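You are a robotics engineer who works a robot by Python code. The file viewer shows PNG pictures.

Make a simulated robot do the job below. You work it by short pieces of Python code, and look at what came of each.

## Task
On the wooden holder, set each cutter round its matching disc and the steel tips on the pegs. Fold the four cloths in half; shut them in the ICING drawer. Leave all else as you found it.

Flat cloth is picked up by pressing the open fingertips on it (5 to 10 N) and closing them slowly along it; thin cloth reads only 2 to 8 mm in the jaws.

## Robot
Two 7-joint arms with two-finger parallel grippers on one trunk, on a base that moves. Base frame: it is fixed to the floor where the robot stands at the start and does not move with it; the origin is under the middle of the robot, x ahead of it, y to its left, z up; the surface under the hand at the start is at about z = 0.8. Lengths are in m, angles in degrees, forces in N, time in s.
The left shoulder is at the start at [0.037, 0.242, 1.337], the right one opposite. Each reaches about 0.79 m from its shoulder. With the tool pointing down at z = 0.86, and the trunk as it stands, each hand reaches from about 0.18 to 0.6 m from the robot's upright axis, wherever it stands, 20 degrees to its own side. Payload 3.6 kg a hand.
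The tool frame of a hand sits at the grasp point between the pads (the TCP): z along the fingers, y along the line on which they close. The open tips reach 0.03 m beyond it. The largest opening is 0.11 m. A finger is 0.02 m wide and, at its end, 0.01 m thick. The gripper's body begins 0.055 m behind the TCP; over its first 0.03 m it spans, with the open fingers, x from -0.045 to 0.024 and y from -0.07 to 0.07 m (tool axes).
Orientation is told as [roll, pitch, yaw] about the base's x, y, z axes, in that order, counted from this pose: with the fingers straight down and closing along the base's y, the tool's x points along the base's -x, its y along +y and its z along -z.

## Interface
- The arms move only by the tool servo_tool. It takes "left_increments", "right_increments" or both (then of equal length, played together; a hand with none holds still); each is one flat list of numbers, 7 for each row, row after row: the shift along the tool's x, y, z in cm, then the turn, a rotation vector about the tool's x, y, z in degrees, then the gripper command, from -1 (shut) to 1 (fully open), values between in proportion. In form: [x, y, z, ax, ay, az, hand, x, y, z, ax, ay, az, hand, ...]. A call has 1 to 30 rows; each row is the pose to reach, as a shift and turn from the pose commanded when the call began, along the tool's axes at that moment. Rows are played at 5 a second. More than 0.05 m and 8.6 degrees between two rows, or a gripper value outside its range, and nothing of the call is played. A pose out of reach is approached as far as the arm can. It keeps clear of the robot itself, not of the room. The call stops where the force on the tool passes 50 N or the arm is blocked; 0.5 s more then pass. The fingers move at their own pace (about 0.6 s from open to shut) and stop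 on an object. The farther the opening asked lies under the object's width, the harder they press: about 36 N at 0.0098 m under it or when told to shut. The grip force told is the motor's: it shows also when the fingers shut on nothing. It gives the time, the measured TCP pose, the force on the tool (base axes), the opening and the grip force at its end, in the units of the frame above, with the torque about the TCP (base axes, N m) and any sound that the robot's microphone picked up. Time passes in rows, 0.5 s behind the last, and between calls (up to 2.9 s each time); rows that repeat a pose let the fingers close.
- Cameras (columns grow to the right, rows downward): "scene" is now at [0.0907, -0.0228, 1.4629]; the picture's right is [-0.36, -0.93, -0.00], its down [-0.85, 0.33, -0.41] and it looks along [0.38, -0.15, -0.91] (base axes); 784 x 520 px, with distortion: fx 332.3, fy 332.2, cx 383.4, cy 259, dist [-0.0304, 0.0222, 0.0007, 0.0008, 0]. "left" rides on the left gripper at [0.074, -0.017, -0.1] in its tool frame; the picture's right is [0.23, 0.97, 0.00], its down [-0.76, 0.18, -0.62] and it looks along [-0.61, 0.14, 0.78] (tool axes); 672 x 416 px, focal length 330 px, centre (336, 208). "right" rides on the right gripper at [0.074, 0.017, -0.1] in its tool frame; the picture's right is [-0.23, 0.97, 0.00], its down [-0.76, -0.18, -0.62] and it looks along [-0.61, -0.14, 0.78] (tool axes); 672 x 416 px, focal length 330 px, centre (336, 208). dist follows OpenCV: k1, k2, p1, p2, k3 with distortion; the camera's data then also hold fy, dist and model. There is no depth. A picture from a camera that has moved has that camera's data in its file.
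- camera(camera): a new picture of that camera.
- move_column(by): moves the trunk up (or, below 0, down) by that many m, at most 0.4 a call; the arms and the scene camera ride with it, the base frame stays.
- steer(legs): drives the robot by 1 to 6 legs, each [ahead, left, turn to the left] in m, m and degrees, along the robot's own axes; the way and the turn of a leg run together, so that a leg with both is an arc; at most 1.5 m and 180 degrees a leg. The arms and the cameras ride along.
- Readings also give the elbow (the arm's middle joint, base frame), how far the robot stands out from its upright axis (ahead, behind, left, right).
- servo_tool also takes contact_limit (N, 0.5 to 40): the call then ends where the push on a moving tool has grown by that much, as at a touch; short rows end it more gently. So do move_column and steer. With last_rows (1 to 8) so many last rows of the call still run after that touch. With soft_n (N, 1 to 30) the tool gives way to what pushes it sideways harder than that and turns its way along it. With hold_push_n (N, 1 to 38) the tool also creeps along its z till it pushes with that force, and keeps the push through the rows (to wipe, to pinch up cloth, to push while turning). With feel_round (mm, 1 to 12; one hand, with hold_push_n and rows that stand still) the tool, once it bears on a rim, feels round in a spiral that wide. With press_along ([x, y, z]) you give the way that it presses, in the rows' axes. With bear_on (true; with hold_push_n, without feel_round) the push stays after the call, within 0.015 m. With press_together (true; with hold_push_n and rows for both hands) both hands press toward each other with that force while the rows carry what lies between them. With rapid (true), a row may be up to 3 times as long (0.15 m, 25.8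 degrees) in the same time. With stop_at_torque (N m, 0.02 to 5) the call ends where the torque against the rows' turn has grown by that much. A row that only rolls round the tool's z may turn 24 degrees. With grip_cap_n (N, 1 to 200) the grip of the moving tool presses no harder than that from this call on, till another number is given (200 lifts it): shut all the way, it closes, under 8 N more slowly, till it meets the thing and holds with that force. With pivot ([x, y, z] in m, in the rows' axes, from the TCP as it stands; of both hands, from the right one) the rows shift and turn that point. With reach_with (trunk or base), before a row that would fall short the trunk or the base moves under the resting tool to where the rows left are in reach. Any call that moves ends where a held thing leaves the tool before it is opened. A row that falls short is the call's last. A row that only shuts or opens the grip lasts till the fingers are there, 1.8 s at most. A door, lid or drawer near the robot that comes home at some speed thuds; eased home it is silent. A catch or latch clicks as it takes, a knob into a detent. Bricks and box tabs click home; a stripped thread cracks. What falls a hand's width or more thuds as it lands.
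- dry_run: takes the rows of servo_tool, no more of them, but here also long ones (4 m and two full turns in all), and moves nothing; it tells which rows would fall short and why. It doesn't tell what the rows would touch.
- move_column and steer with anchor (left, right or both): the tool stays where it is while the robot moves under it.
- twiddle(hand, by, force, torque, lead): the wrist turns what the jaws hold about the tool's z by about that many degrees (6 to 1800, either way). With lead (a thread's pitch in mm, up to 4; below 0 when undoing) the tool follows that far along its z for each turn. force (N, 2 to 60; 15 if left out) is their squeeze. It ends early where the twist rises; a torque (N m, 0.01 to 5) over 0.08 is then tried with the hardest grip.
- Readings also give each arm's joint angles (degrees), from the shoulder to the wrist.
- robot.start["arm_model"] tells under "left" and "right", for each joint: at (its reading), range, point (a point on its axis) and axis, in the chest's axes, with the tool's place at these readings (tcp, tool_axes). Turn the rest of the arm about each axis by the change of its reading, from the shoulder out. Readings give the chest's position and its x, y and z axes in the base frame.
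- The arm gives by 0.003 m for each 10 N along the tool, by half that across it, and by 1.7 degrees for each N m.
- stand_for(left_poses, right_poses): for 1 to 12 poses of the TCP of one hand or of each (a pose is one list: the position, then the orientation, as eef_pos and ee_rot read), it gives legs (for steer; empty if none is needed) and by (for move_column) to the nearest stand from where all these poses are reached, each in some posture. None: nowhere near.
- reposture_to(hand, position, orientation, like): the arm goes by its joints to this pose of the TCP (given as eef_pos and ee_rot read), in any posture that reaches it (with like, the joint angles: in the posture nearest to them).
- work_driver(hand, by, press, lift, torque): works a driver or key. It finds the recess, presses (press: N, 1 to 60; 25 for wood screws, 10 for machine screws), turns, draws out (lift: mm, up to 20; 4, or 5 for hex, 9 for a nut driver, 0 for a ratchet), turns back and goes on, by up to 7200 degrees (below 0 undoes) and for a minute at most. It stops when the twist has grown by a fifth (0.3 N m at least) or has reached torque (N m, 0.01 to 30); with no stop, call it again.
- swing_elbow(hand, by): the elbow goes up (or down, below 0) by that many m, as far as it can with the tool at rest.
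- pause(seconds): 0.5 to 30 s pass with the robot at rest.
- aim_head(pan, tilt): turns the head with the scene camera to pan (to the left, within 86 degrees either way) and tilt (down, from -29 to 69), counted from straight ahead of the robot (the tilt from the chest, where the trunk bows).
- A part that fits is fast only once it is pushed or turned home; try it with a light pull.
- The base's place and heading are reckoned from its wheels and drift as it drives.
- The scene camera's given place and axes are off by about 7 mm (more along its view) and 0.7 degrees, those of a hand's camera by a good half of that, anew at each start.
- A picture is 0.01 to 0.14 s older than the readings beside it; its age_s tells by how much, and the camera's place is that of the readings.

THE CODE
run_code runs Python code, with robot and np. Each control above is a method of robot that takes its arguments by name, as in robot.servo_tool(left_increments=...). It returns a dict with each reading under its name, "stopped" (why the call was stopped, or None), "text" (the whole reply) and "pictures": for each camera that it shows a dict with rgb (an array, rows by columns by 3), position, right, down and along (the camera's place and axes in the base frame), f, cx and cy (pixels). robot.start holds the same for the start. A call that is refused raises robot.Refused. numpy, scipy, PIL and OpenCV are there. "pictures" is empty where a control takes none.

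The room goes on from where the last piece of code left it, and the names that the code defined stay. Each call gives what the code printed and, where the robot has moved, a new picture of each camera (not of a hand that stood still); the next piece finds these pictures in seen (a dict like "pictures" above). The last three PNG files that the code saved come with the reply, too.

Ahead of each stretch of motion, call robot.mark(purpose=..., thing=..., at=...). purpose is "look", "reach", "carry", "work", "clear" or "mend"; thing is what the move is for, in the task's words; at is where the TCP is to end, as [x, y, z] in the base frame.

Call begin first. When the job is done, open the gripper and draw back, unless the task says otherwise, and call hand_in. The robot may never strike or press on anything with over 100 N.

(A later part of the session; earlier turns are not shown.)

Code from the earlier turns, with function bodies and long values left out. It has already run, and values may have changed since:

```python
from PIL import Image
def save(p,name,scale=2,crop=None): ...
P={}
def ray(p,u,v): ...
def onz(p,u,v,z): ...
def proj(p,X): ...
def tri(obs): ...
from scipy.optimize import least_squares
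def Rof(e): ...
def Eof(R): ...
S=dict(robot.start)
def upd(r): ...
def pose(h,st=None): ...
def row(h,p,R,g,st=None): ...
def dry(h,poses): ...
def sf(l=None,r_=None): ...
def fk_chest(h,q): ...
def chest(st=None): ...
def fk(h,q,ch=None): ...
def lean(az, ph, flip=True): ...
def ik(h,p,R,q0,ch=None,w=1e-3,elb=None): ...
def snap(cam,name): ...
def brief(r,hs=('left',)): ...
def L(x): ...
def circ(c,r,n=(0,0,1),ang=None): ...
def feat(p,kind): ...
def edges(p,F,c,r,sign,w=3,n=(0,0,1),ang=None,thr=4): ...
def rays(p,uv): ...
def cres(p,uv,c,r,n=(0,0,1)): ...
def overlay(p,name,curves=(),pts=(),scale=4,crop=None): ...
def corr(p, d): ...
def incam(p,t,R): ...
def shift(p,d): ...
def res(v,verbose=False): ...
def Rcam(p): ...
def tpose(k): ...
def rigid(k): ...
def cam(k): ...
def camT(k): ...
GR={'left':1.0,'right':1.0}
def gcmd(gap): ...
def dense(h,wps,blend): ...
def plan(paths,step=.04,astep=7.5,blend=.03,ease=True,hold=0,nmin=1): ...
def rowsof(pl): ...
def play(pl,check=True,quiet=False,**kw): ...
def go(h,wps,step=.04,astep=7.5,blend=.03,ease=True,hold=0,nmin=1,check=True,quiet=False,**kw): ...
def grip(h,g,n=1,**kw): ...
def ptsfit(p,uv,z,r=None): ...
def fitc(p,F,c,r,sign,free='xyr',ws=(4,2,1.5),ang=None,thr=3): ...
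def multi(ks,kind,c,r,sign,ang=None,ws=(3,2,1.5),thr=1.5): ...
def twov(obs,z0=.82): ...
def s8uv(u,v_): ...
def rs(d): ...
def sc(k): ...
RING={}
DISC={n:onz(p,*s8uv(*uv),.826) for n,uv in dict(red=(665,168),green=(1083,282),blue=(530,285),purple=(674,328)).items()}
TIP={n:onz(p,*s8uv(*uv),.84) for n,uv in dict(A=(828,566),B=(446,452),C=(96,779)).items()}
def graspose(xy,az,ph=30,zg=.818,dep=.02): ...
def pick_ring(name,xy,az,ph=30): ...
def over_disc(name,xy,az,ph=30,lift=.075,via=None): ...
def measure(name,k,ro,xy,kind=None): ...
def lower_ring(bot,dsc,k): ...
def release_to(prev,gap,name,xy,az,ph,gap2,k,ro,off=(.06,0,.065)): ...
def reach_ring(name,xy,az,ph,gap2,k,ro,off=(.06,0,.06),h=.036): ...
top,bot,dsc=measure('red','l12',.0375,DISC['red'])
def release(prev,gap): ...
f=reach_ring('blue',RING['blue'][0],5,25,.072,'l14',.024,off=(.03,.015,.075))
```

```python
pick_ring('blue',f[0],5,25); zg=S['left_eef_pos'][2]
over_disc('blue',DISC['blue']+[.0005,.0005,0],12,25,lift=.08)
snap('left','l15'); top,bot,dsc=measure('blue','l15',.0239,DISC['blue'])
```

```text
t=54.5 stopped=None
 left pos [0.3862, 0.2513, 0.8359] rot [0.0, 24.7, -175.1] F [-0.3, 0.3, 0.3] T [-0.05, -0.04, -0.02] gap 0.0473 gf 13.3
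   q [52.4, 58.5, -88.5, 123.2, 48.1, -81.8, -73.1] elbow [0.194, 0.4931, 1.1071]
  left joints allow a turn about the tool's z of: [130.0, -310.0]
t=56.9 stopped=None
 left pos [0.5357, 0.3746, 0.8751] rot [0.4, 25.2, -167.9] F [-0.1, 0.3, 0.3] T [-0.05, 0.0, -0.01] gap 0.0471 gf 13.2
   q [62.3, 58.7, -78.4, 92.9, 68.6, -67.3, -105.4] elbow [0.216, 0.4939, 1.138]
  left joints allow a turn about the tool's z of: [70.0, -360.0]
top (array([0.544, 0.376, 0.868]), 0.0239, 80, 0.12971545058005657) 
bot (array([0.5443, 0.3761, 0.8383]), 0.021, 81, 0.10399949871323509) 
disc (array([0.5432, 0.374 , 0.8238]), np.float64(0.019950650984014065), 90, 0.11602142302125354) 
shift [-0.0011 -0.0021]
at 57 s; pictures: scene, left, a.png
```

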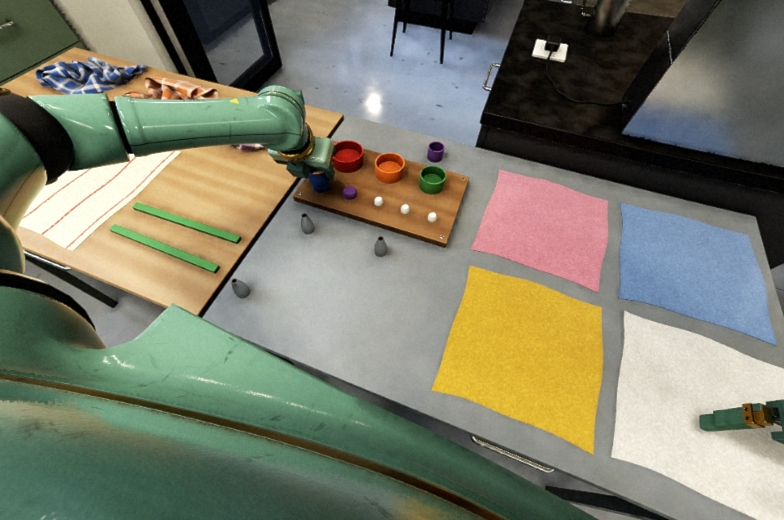

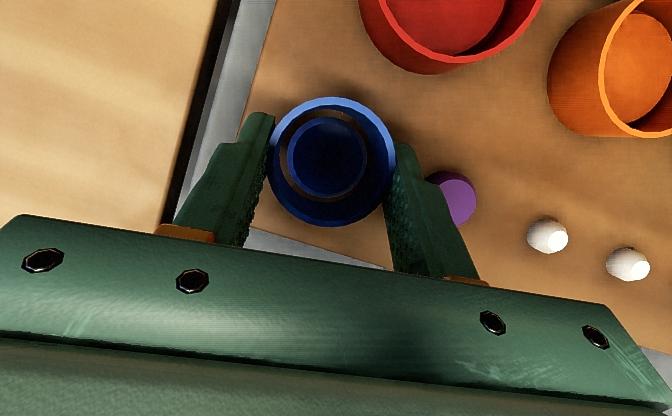

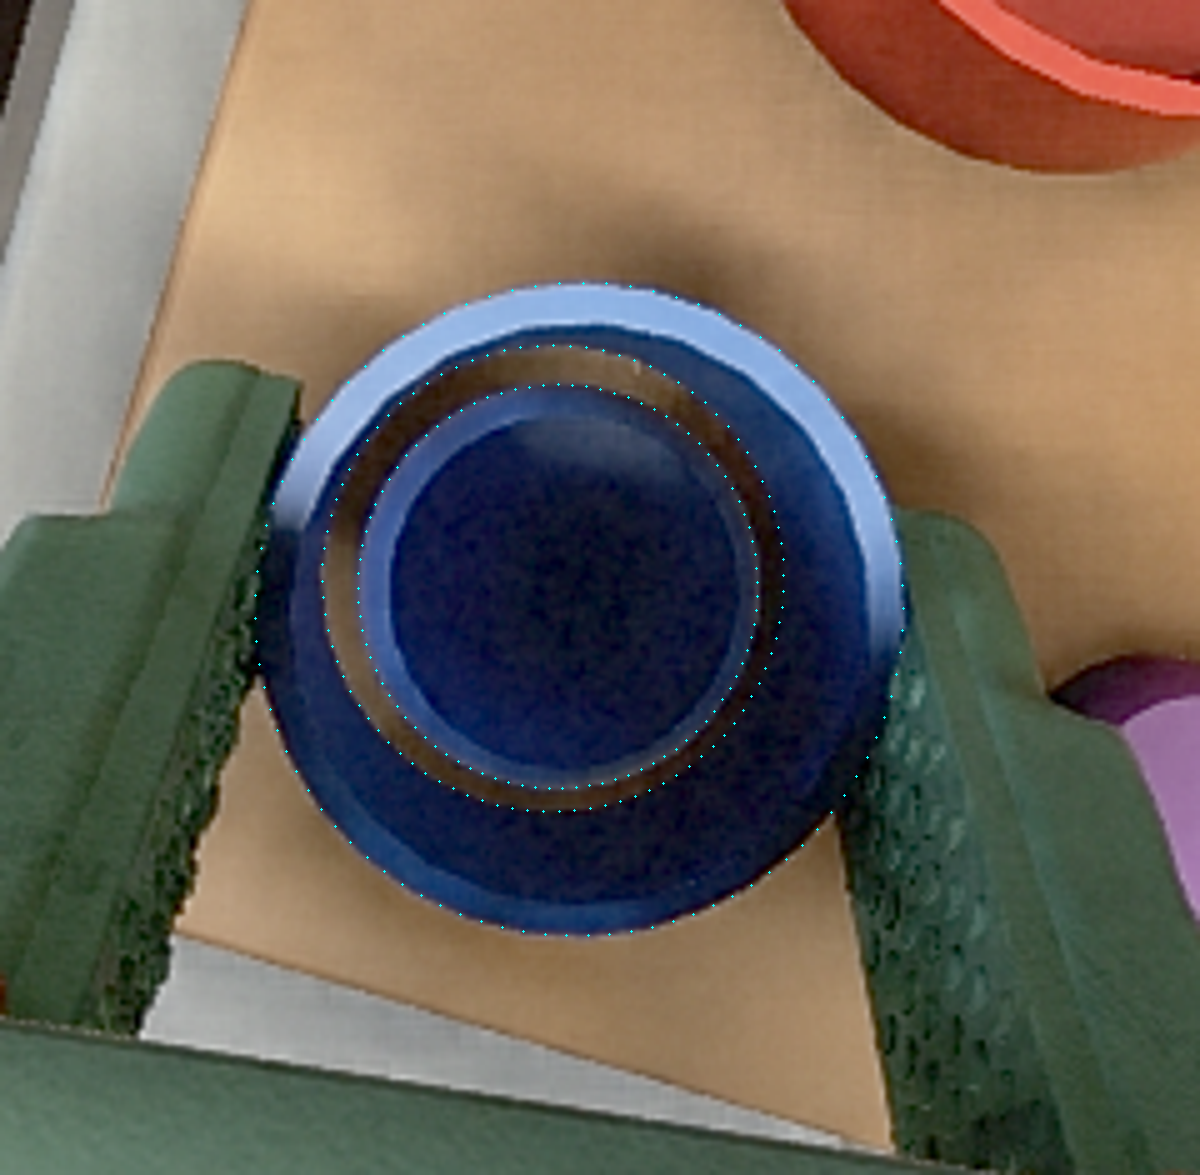

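```python
lower_ring(bot,dsc,'l16'); print('rise',S['left_eef_pos'][2]-zg)
```

```text
t=58.9 stopped=stopped in row 7 (left hand): the force on the tool changed by as much as was asked; the commanded pose now lies on the row's line, as far along as the tool got
 left pos [0.5354, 0.3725, 0.8525] rot [0.4, 25.3, -167.9] F [0.0, 0.2, 0.9] T [0.0, -0.06, -0.02] gap 0.0471 gf 13.1
   q [60.2, 57.0, -78.8, 90.3, 65.7, -64.4, -105.6] elbow [0.218, 0.488, 1.127]
  left joints allow a turn about the tool's z of: [70.0, -350.0] | stopped in row 7 (left hand): the force on the tool changed by as much as was asked; the commanded pose now lies on the row's line, as far along as the tool got
ring bottom now [0.544  0.374  0.8157]
rise 0.01660000000000006
at 59 s; pictures: scene, left, a.png
```

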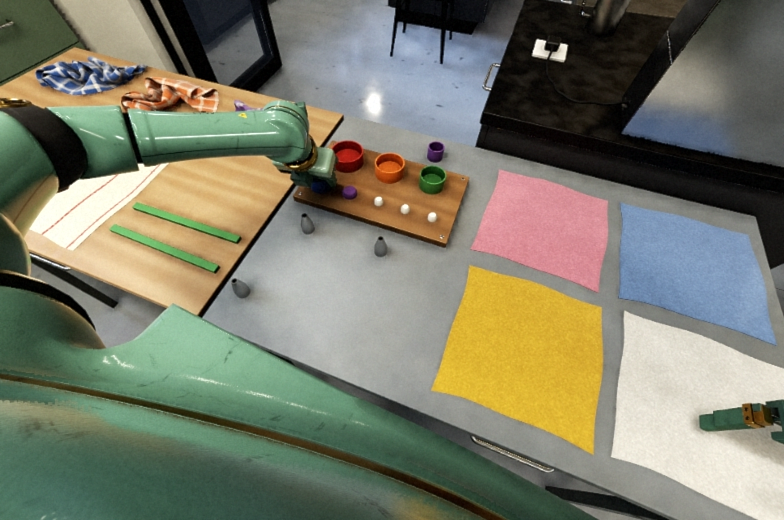

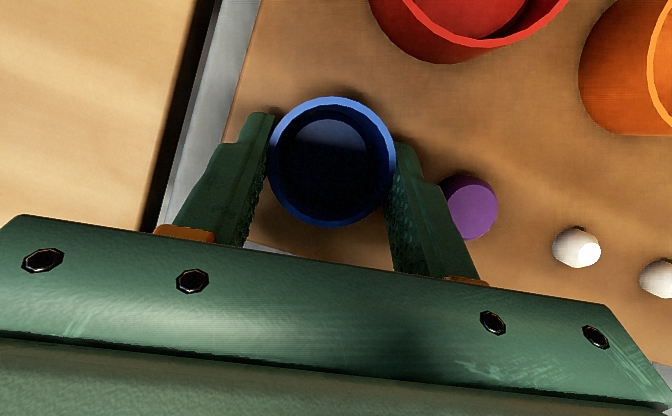

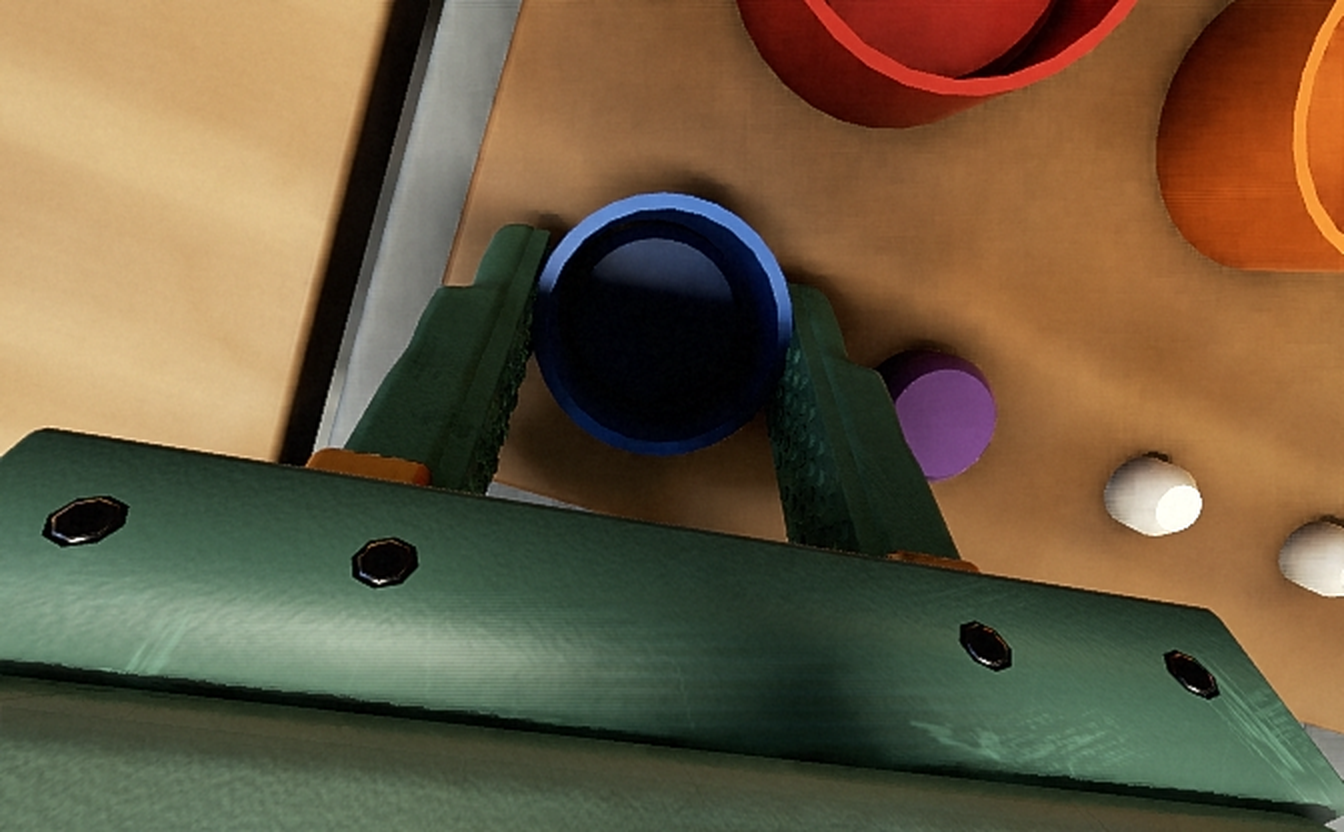

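```python
release('blue cutter',.062)
t,R=pose('left'); pg,Rg=graspose([0.7600,0.182],-5,30)
robot.mark(purpose='reach',thing='purple cutter',at=L(pg))
go('left',[(t+[0,0,.065],R),(np.array([.575,.22,.93]),Rg)],blend=.035)
snap('left','l17')
print(dry('left',[(pg+[0,0,.04],Rg),(pg,Rg)])['text'])
r=brief(robot.move_column(by=-0.15,anchor='both'),('left','right'))
print(S['chest position'],S['chest axes'],S['stands out'])
print(dry('left',[(pg+[0,0,.04],Rg),(pg,Rg)])['text'])
snap('scene','s10'); save(P['l17'],'a.png',2.3)
```

```text
t=62.1 stopped=None
 left pos [0.575, 0.2191, 0.929] rot [-0.4, 29.7, 175.2] F [-0.4, 0.0, 0.1] T [-0.01, -0.05, -0.01] gap 0.0621 gf 0.1
   q [68.8, 42.8, -77.8, 95.7, 68.2, -78.2, -105.0] elbow [0.281, 0.4331, 1.1279]
  left joints allow a turn about the tool's z of: [70.0, -330.0]
left hand would fall short: row 1, 2 (row 1: the arm is stretched; short by 0.028 m and 0.0 degrees; the last pose is in reach with the trunk moved by -0.15 m; with reach_with the robot looks for a place from which the rows are in reach)
t=65.0 stopped=None
 left pos [0.5753, 0.2203, 0.9296] rot [-0.4, 29.8, 175.3] F [0.1, -0.2, 0.0] T [0.02, -0.01, 0.0] gap 0.0621 gf 0.0
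   q [91.3, 50.6, -72.1, 114.9, 92.0, -101.8, -91.5] elbow [0.3239, 0.4649, 1.045]
 right pos [0.3665, -0.4402, 0.8592] rot [-0.3, 0.0, 0.5] F [0.1, 0.3, 0.1] T [-0.03, 0.01, -0.01] gap 0.11 gf 0.1
   q [69.0, 97.0, -64.8, 125.7, 116.1, -95.5, 58.2] elbow [0.106, -0.5549, 1.103]
[0.0899, 0.0, 1.0906] [[0.9689, 0.0, -0.2476], [0.0, 1.0, 0.0001], [0.2476, -0.0001, 0.9689]] [0.61, 0.27, 0.54, 0.62]
every row is in reach
at 65 s; pictures: scene, left, a.png
```

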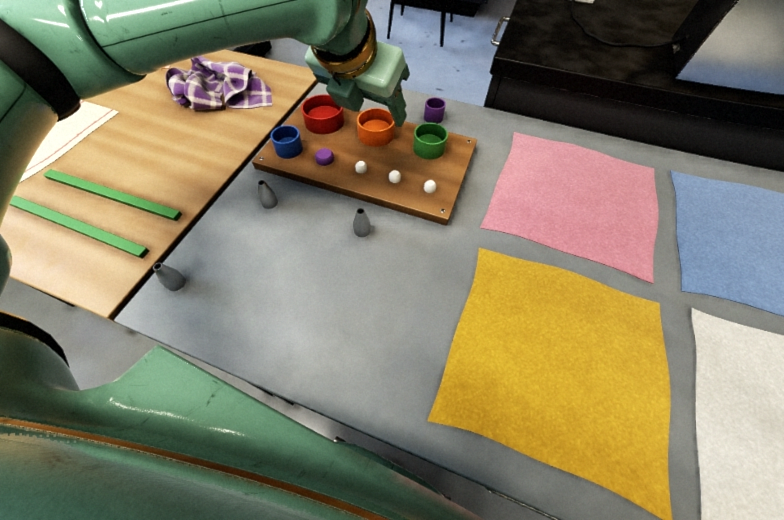

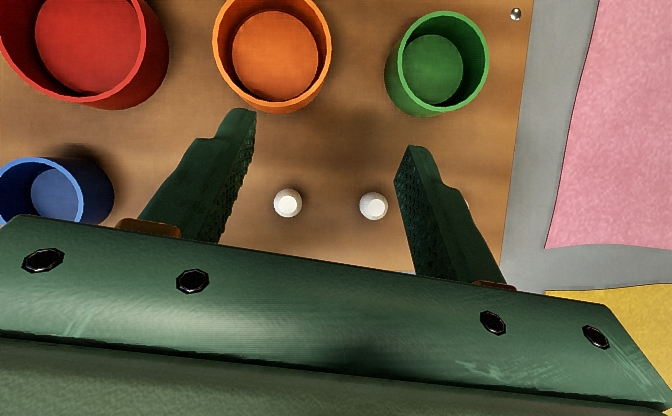

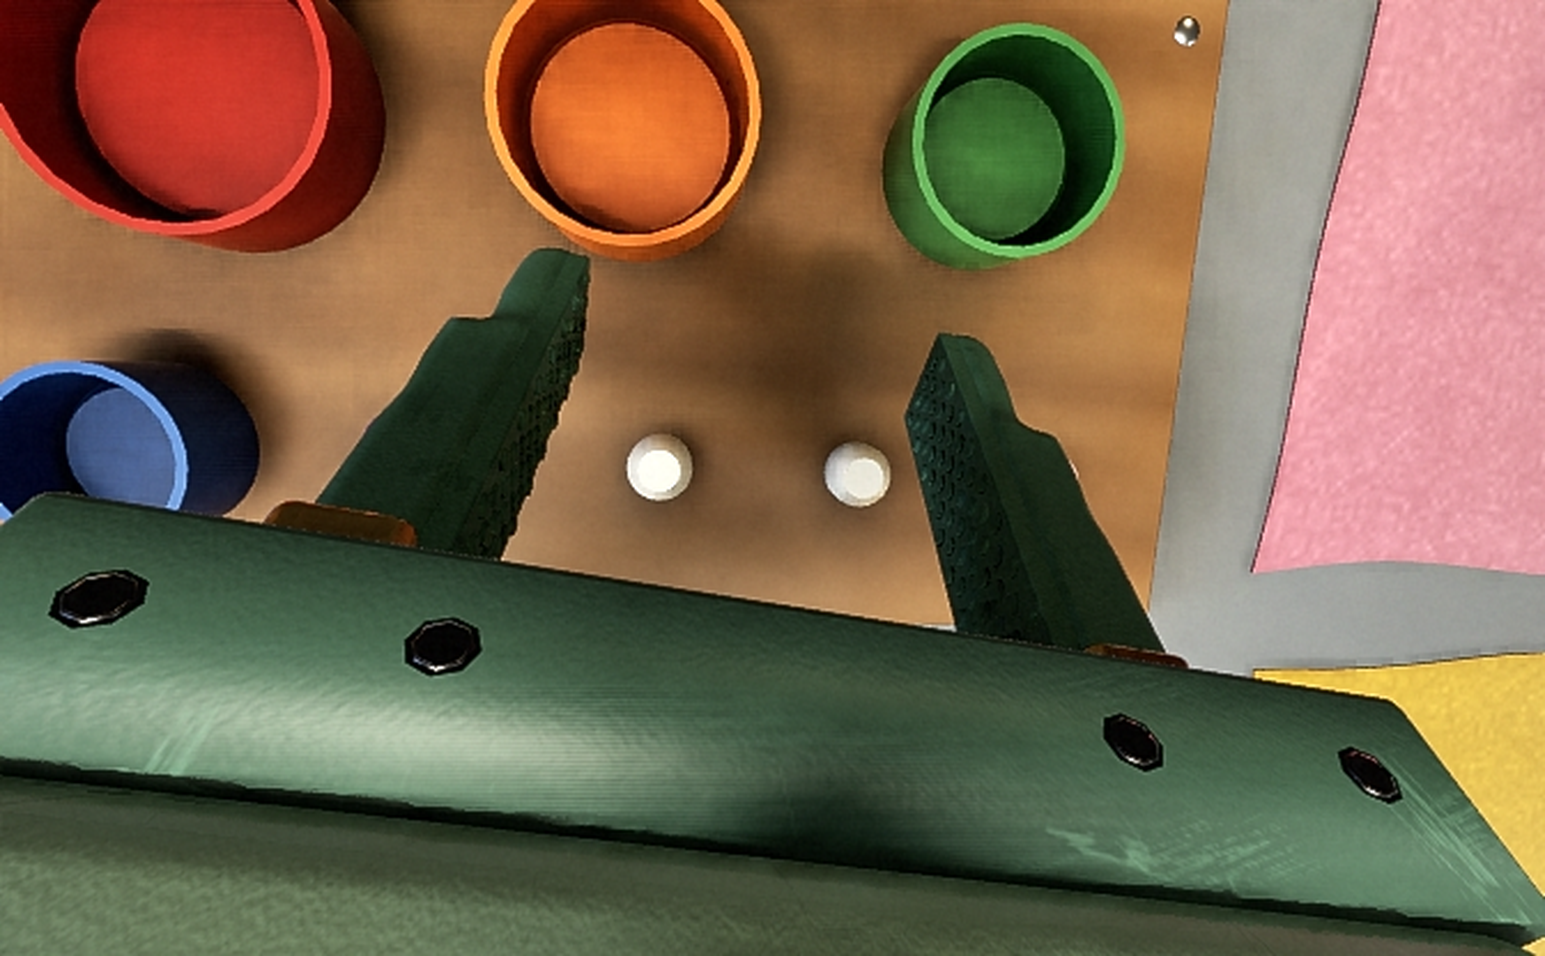

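```python
go('left',[(pg+[-.01,0,.08],Rg),(pg+[0,0,.036],Rg)],blend=.035)
snap('left','l18'); p=cam('l18'); f=fitc(p,feat(p,'purple'),np.r_[.76,.182,.828],.0195,1,'xyr',ws=(8,3,1.5),thr=1.5); print(f[:4])
overlay(p,'a.png',[circ(*f[:2])],[],2)
print('purple disc',ptsfit(cam('l16'),np.array([(947,367),(997,412),(940,478),(897,400)])/2,.826))
```

```text
t=66.8 stopped=None
 left pos [0.7501, 0.1813, 0.8712] rot [0.0, 30.0, 174.9] F [-0.2, -0.2, 0.3] T [0.01, -0.01, 0.01] gap 0.0621 gf 0.0
   q [89.5, 21.2, -69.5, 58.9, 78.8, -82.1, -125.2] elbow [0.402, 0.3288, 1.0189]
  left joints allow a turn about the tool's z of: [40.0, -300.0]
(array([0.7617, 0.182 , 0.828 ]), np.float64(0.019392593126582473), 90, 0.08218221072148256)
purple disc (array([0.5481, 0.3033, 0.826 ]), np.float64(0.013129346034986554))
at 67 s; pictures: scene, left, a.png
```

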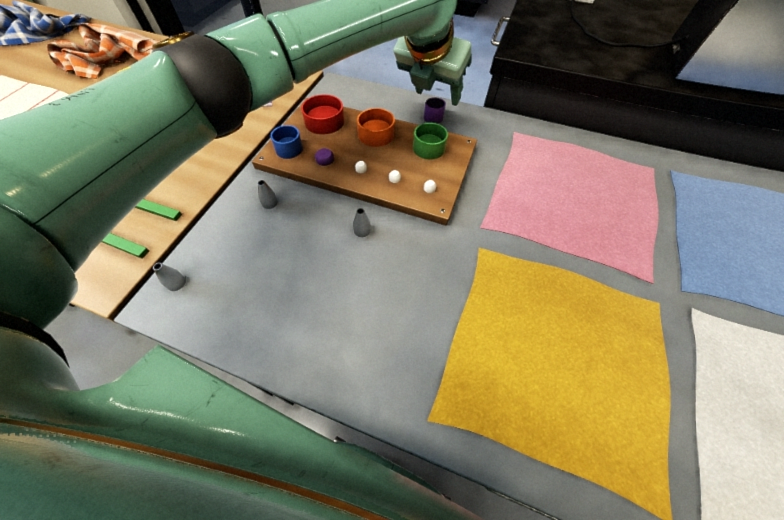

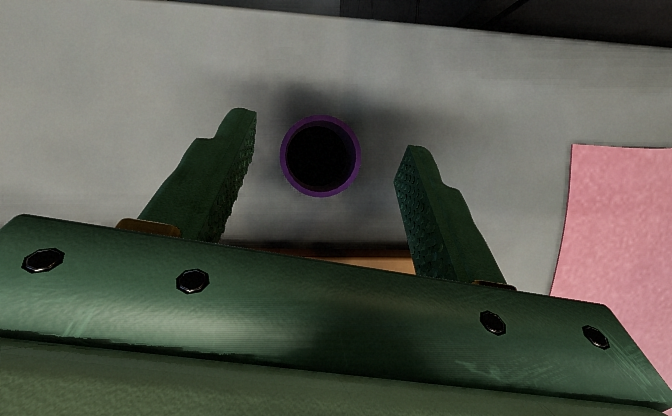

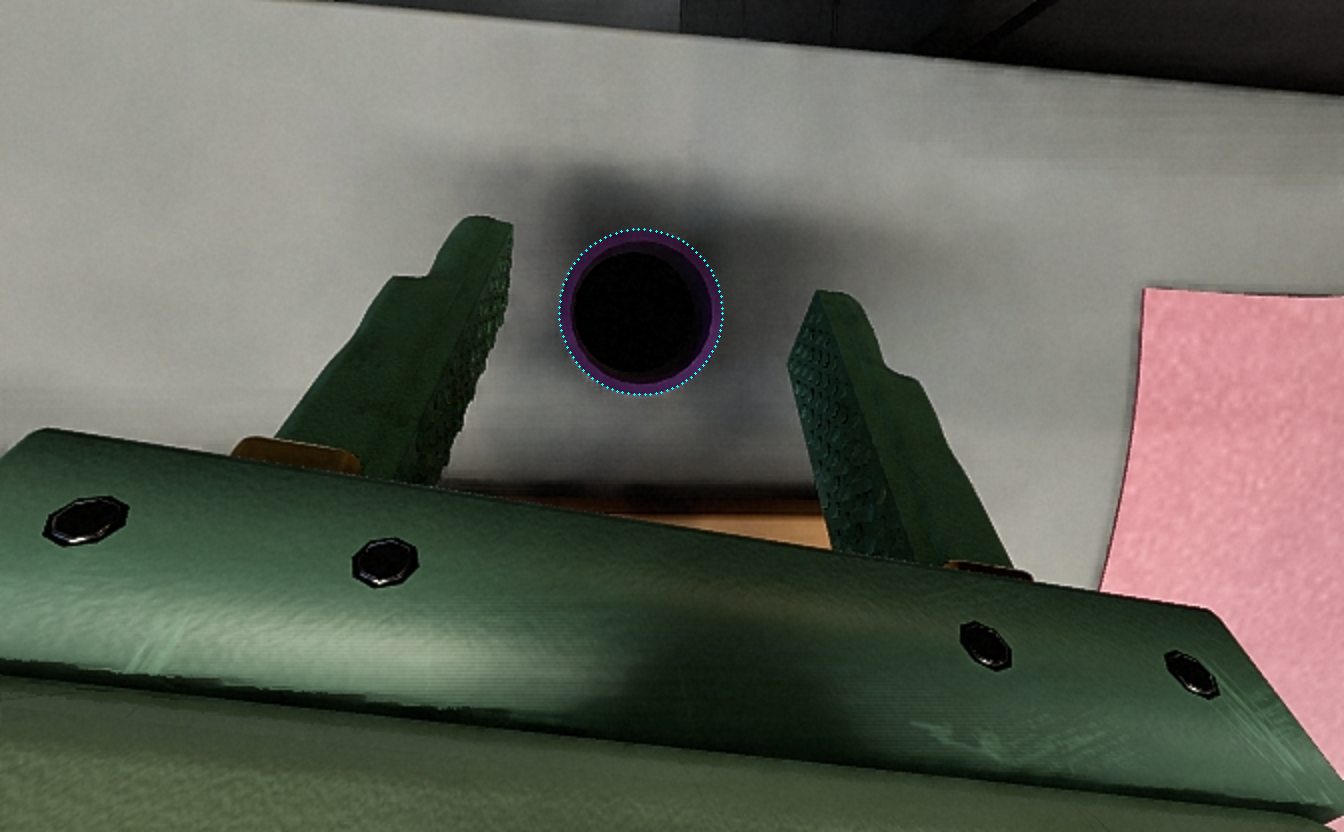

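```python
pick_ring('purple',f[0],-5,30); zg=S['left_eef_pos'][2]
DISC['purple']=np.array([.5481,.3035,.826])
Rp=lean(25,30); pa=np.r_[DISC['purple'][:2],0.818+0.017+0.022]-0.02*Rp[:,2]
robot.mark(purpose='carry',thing='purple cutter',at=L(pa-[0,0,.022]))
t,R=pose('left')
go('left',[(t+[0,0,.085],R),(pa+[.008,0,.05],Rp),(pa,Rp)],blend=.03)
snap('left','l19'); top,bot,dsc=measure('purple','l19',.0194,DISC['purple'])
```

```text
t=69.5 stopped=None
 left pos [0.7517, 0.1827, 0.8356] rot [0.2, 30.0, 175.0] F [-0.3, 0.1, 0.1] T [-0.04, -0.05, -0.01] gap 0.0384 gf 12.0
   q [86.4, 20.3, -69.9, 56.3, 75.6, -76.9, -127.7] elbow [0.3991, 0.3243, 1.003]
  left joints allow a turn about the tool's z of: [40.0, -310.0]
t=72.1 stopped=None
 left pos [0.5391, 0.2996, 0.8736] rot [0.1, 30.1, -155.1] F [-0.3, 0.3, 0.3] T [-0.04, -0.03, -0.03] gap 0.0384 gf 12.3
   q [86.3, 59.5, -77.4, 121.1, 85.5, -108.5, -60.3] elbow [0.285, 0.496, 1.033]
  left joints allow a turn about the tool's z of: [110.0, -230.0]
top (array([0.5481, 0.3034, 0.8665]), 0.0194, 88, 0.12926182185939272) 
bot (array([0.5479, 0.3038, 0.8376]), 0.0165, 84, 0.0961433612987686) 
disc (array([0.5483, 0.3041, 0.8238]), np.float64(0.01540132187253736), 90, 0.1350699353075856) 
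shift [0.0004 0.0004]
at 72 s; pictures: scene, left, a.png
```

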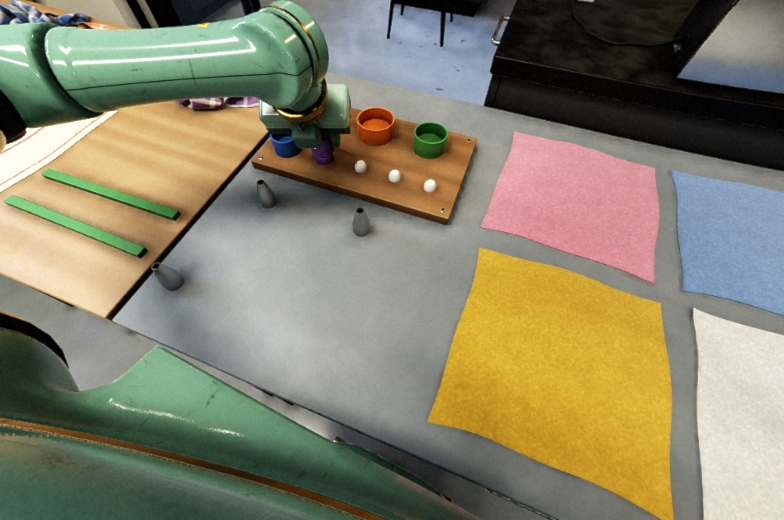

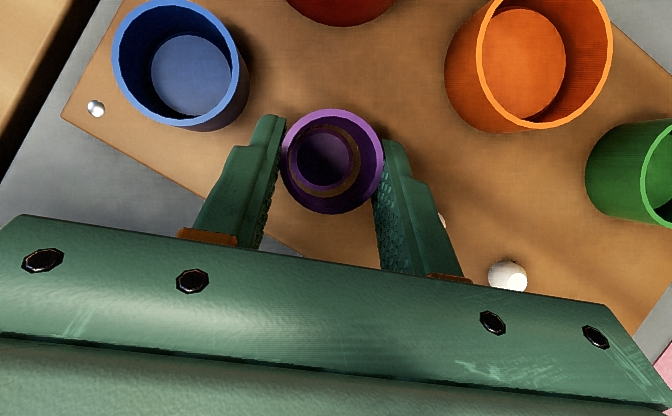

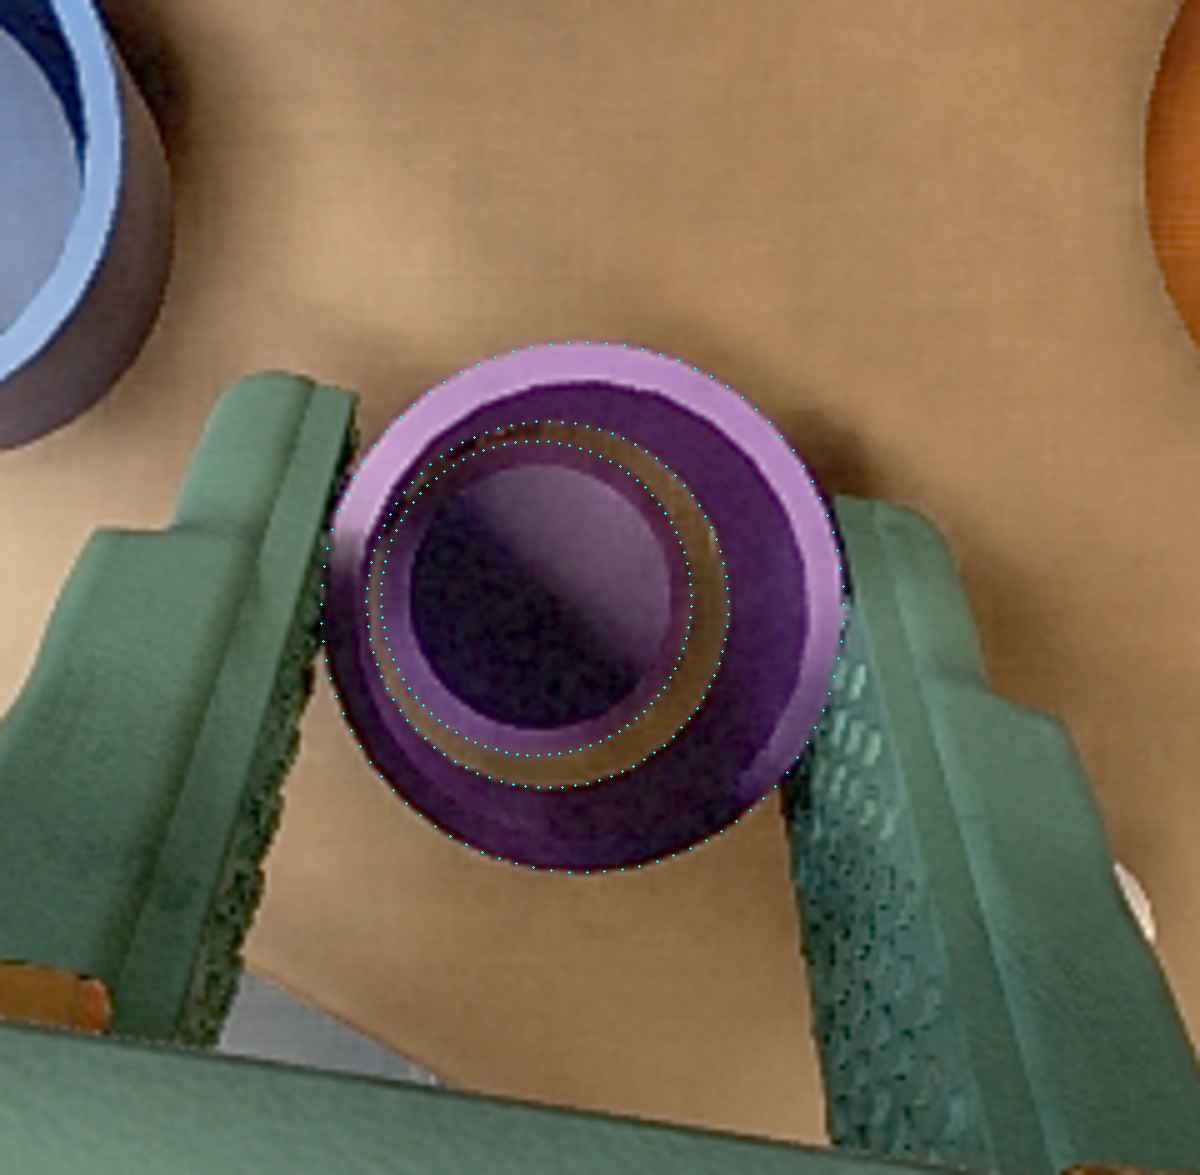

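```python
lower_ring(bot,dsc,'l20'); print('rise',S['left_eef_pos'][2]-zg)
a=Image.fromarray(P['l14']['rgb']).crop((435,45,535,125)).resize((900,720),Image.BICUBIC)
b=Image.fromarray(P['l16']['rgb']).crop((540,215,620,280)).resize((880,715),Image.BICUBIC)
im=Image.new('RGB',(1780,720)); im.paste(a,(0,0)); im.paste(b,(900,0)); im.save('b.png')
a=Image.fromarray(P['l0']['rgb']).crop((485,145,565,220)).resize((800,750),Image.BICUBIC)
b=Image.fromarray(P['l17']['rgb']).crop((265,180,395,230)).resize((1040,400),Image.BICUBIC)
im=Image.new('RGB',(1840,750)); im.paste(a,(0,0)); im.paste(b,(800,0)); im.save('c.png')
```

```text
t=74.0 stopped=stopped in row 7 (left hand): the force on the tool changed by as much as was asked; the commanded pose now lies on the row's line, as far along as the tool got
 left pos [0.5394, 0.3, 0.8528] rot [0.1, 30.1, -155.2] F [0.1, 0.4, 0.2] T [-0.05, 0.01, -0.02] gap 0.0384 gf 12.4
   q [83.5, 59.2, -78.0, 120.2, 81.3, -105.6, -61.2] elbow [0.2831, 0.495, 1.0241]
  left joints allow a turn about the tool's z of: [110.0, -230.0] | stopped in row 7 (left hand): the force on the tool changed by as much as was asked; the commanded pose now lies on the row's line, as far along as the tool got
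ring bottom now [0.5482 0.3042 0.8168]
rise 0.017199999999999993
at 74 s; pictures: scene, left, a.png, b.png, c.png
```

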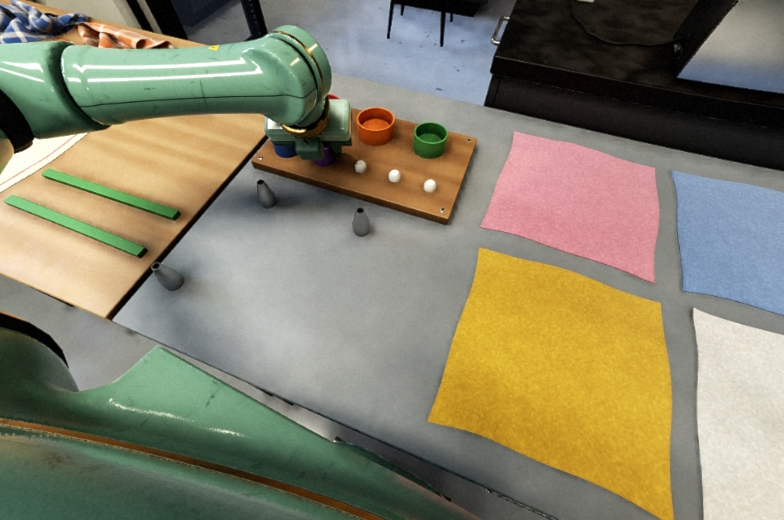

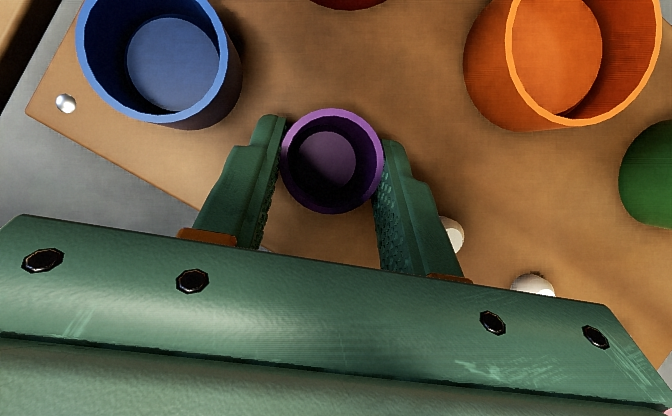

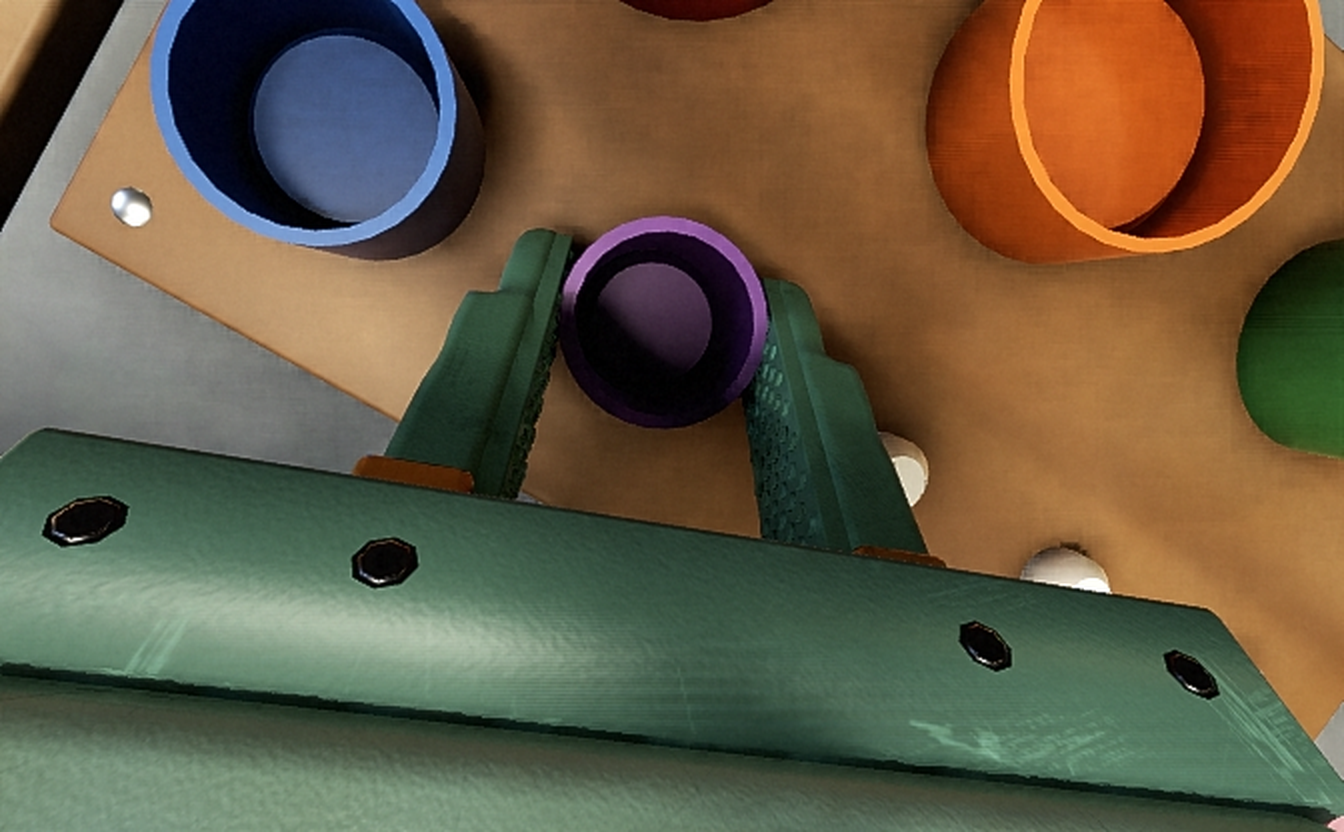

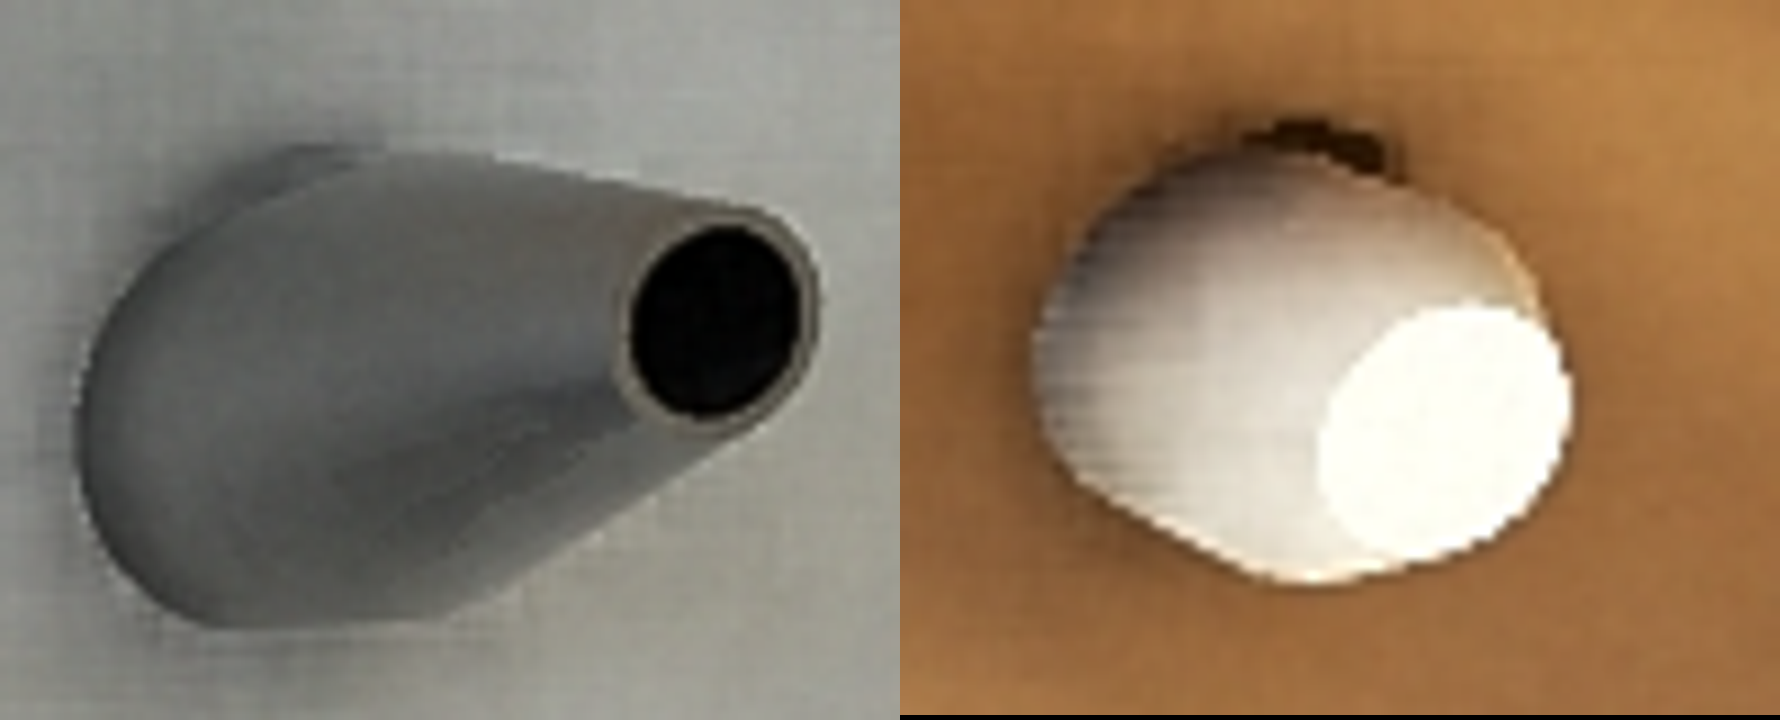

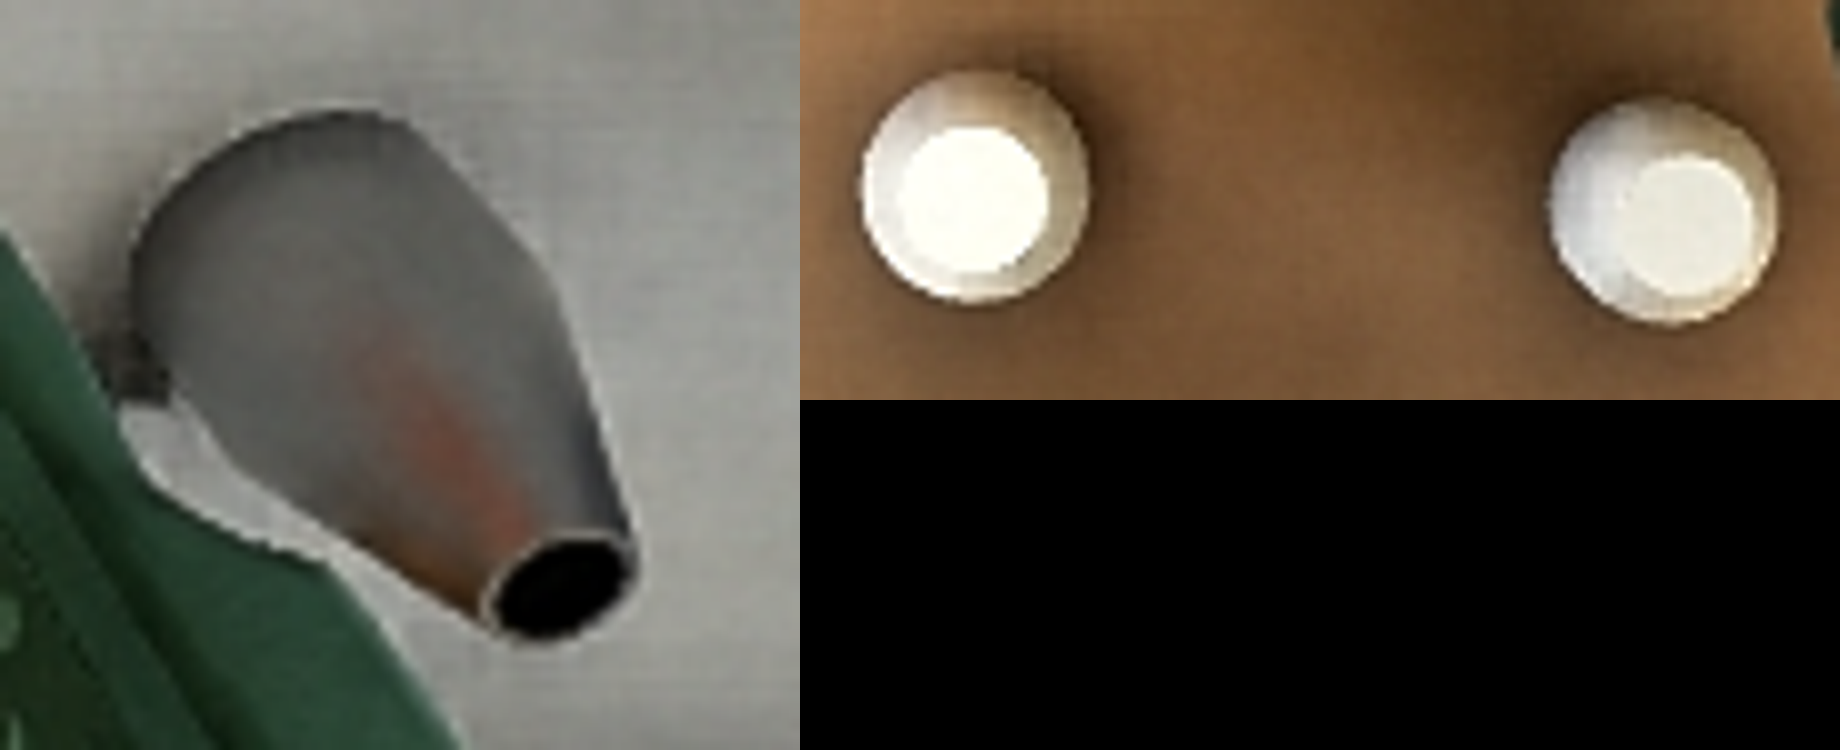

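```python
def silfit(obs,x0,prof,free):
    # obs: (cam, outline points); prof(x)-> list of (z,r); convex hull of the projected circles
    from scipy.spatial import ConvexHull
    def f(y):
        x=np.array(x0,float); x[free]=y; out=[]
        for p,uv,dxy in obs:
            pts=np.concatenate([proj(p,circ([x[0]+dxy[0],x[1]+dxy[1],z],r)) for z,r in prof(x)]); H=ConvexHull(pts)
            out.append((np.array(uv)@H.equations[:,:2].T+H.equations[:,2]).max(1))
        return np.concatenate(out)
    s=least_squares(f,np.array(x0)[free],x_scale=.001,diff_step=1e-4); x=np.array(x0,float); x[free]=s.x; return x,np.std(s.fun)
o14=np.array([(76,420),(95,340),(150,270),(230,215),(310,175),(390,152),(480,160),(620,185),(750,207),(810,250),(823,310),(795,385),(740,430),(600,520),(450,613),(350,625),(230,628),(160,603),(100,530)])/9+[435,45]
x,e=silfit([(cam('l14'),o14,(0,0))],[.451,.1845,.0135,.016,.0125,.042,.005],lambda x:[(.798,x[2]),(.798+x[3],x[4]),(.798+x[5],x[6])],[0,1,2,3,4,5,6]); print('tip',x,e)
o0=np.array([(130,285),(150,215),(230,140),(340,110),(405,125),(480,210),(555,300),(600,430),(638,560),(620,610),(545,645),(490,625),(350,545),(235,465),(170,385)])/10+[485,145]
x,e=silfit([(cam('l0'),o0,(0,0))],x,lambda x:[(.798,x[2]),(.798+x[3],x[4]),(.798+x[5],x[6])],[0,1,2,3,4,5,6]); print('tip',x,e)
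o16=(np.array([(1030,360),(1060,270),(1130,190),(1250,148),(1400,185),(1500,250),(1550,330),(1573,410),(1540,500),(1450,555),(1320,587),(1240,570),(1100,495),(1045,430)])-[900,0])/11+[540,215]
o17=(np.array([(975,70),(1060,105),(1090,185),(1060,270),(975,304),(890,268),(861,190),(890,110)])-[800,0])/8+[265,180]
x,e=silfit([(cam('l16'),o16,(0,0)),(cam('l17'),o17,(0,0))],[.552,.237,.0098,.009,.0095,.016,.006],lambda x:[(.815,x[2]),(.815+x[3],x[4]),(.815+x[5],x[6])],[0,1,2,3,4,5,6]); print('peg',x,e)
print(tri([(cam('l16'),540+(1445-900)/11,215+432/11),(cam('l17'),265+(974-800)/8,180+199/8)]))
for uv in [(974,199),(1686,225)]: print(onz(cam('l17'),265+(uv[0]-800)/8,180+uv[1]/8,.831))
print(tri([(cam('l14'),435+716/9,45+321/9),(cam('l2'),366/2.3,140/2.3),(cam('l1'),478/2.3,217/2.3)]))
```

```text
tip [0.4496 0.1847 0.0125 0.0153 0.0131 0.0462 0.0051] 0.2252212890511946
tip [0.4505 0.1806 0.0127 0.019  0.0125 0.0465 0.005 ] 0.28091686267038096
peg [0.5521 0.2362 0.0102 0.0077 0.009  0.0126 0.0054] 0.5458452484668053
(array([0.5525, 0.2357, 0.8261]), [np.float64(0.2), np.float64(0.2)])
[0.5535 0.2356 0.831 ]
[0.5573 0.1769 0.831 ]
(array([0.4502, 0.1837, 0.8419]), [np.float64(0.0), np.float64(0.1), np.float64(0.1)])
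at 74 s; pictures: none, as the robot has not moved
```

```python
release('purple cutter',.05)
t,R=pose('left'); pg,Rg=graspose(TIP['B'],10,18,zg=.810,dep=.025)
robot.mark(purpose='reach',thing='steel tip',at=L(pg))
go('left',[(t+[0,0,.06],R),(pg+[0.01,-.005,.07],Rg),(pg+[0,0,.055],Rg)],blend=.03,quiet=True)
r=brief(robot.move_column(by=0.15,anchor='both'),('left','right'))
snap('left','l21'); save(P['l21'],'a.png',5,crop=(215,40,455,275))
```

```text
t=80.0 stopped=None
 left pos [0.4316, 0.348, 0.8887] rot [-0.1, 18.2, -169.9] F [-0.2, 0.2, 0.0] T [-0.03, -0.04, -0.02] gap 0.0503 gf 0.0
   q [64.9, 69.7, -85.9, 115.9, 72.4, -75.5, -93.1] elbow [0.1748, 0.5241, 1.1671]
 right pos [0.3657, -0.4398, 0.8582] rot [-0.3, 0.1, 0.5] F [-0.2, 0.2, -0.1] T [-0.02, -0.02, -0.01] gap 0.11 gf 0.0
   q [55.2, 78.5, -78.9, 105.3, 94.8, -76.1, 50.7] elbow [0.1299, -0.5421, 1.1811]
at 80 s; pictures: scene, left, a.png
```

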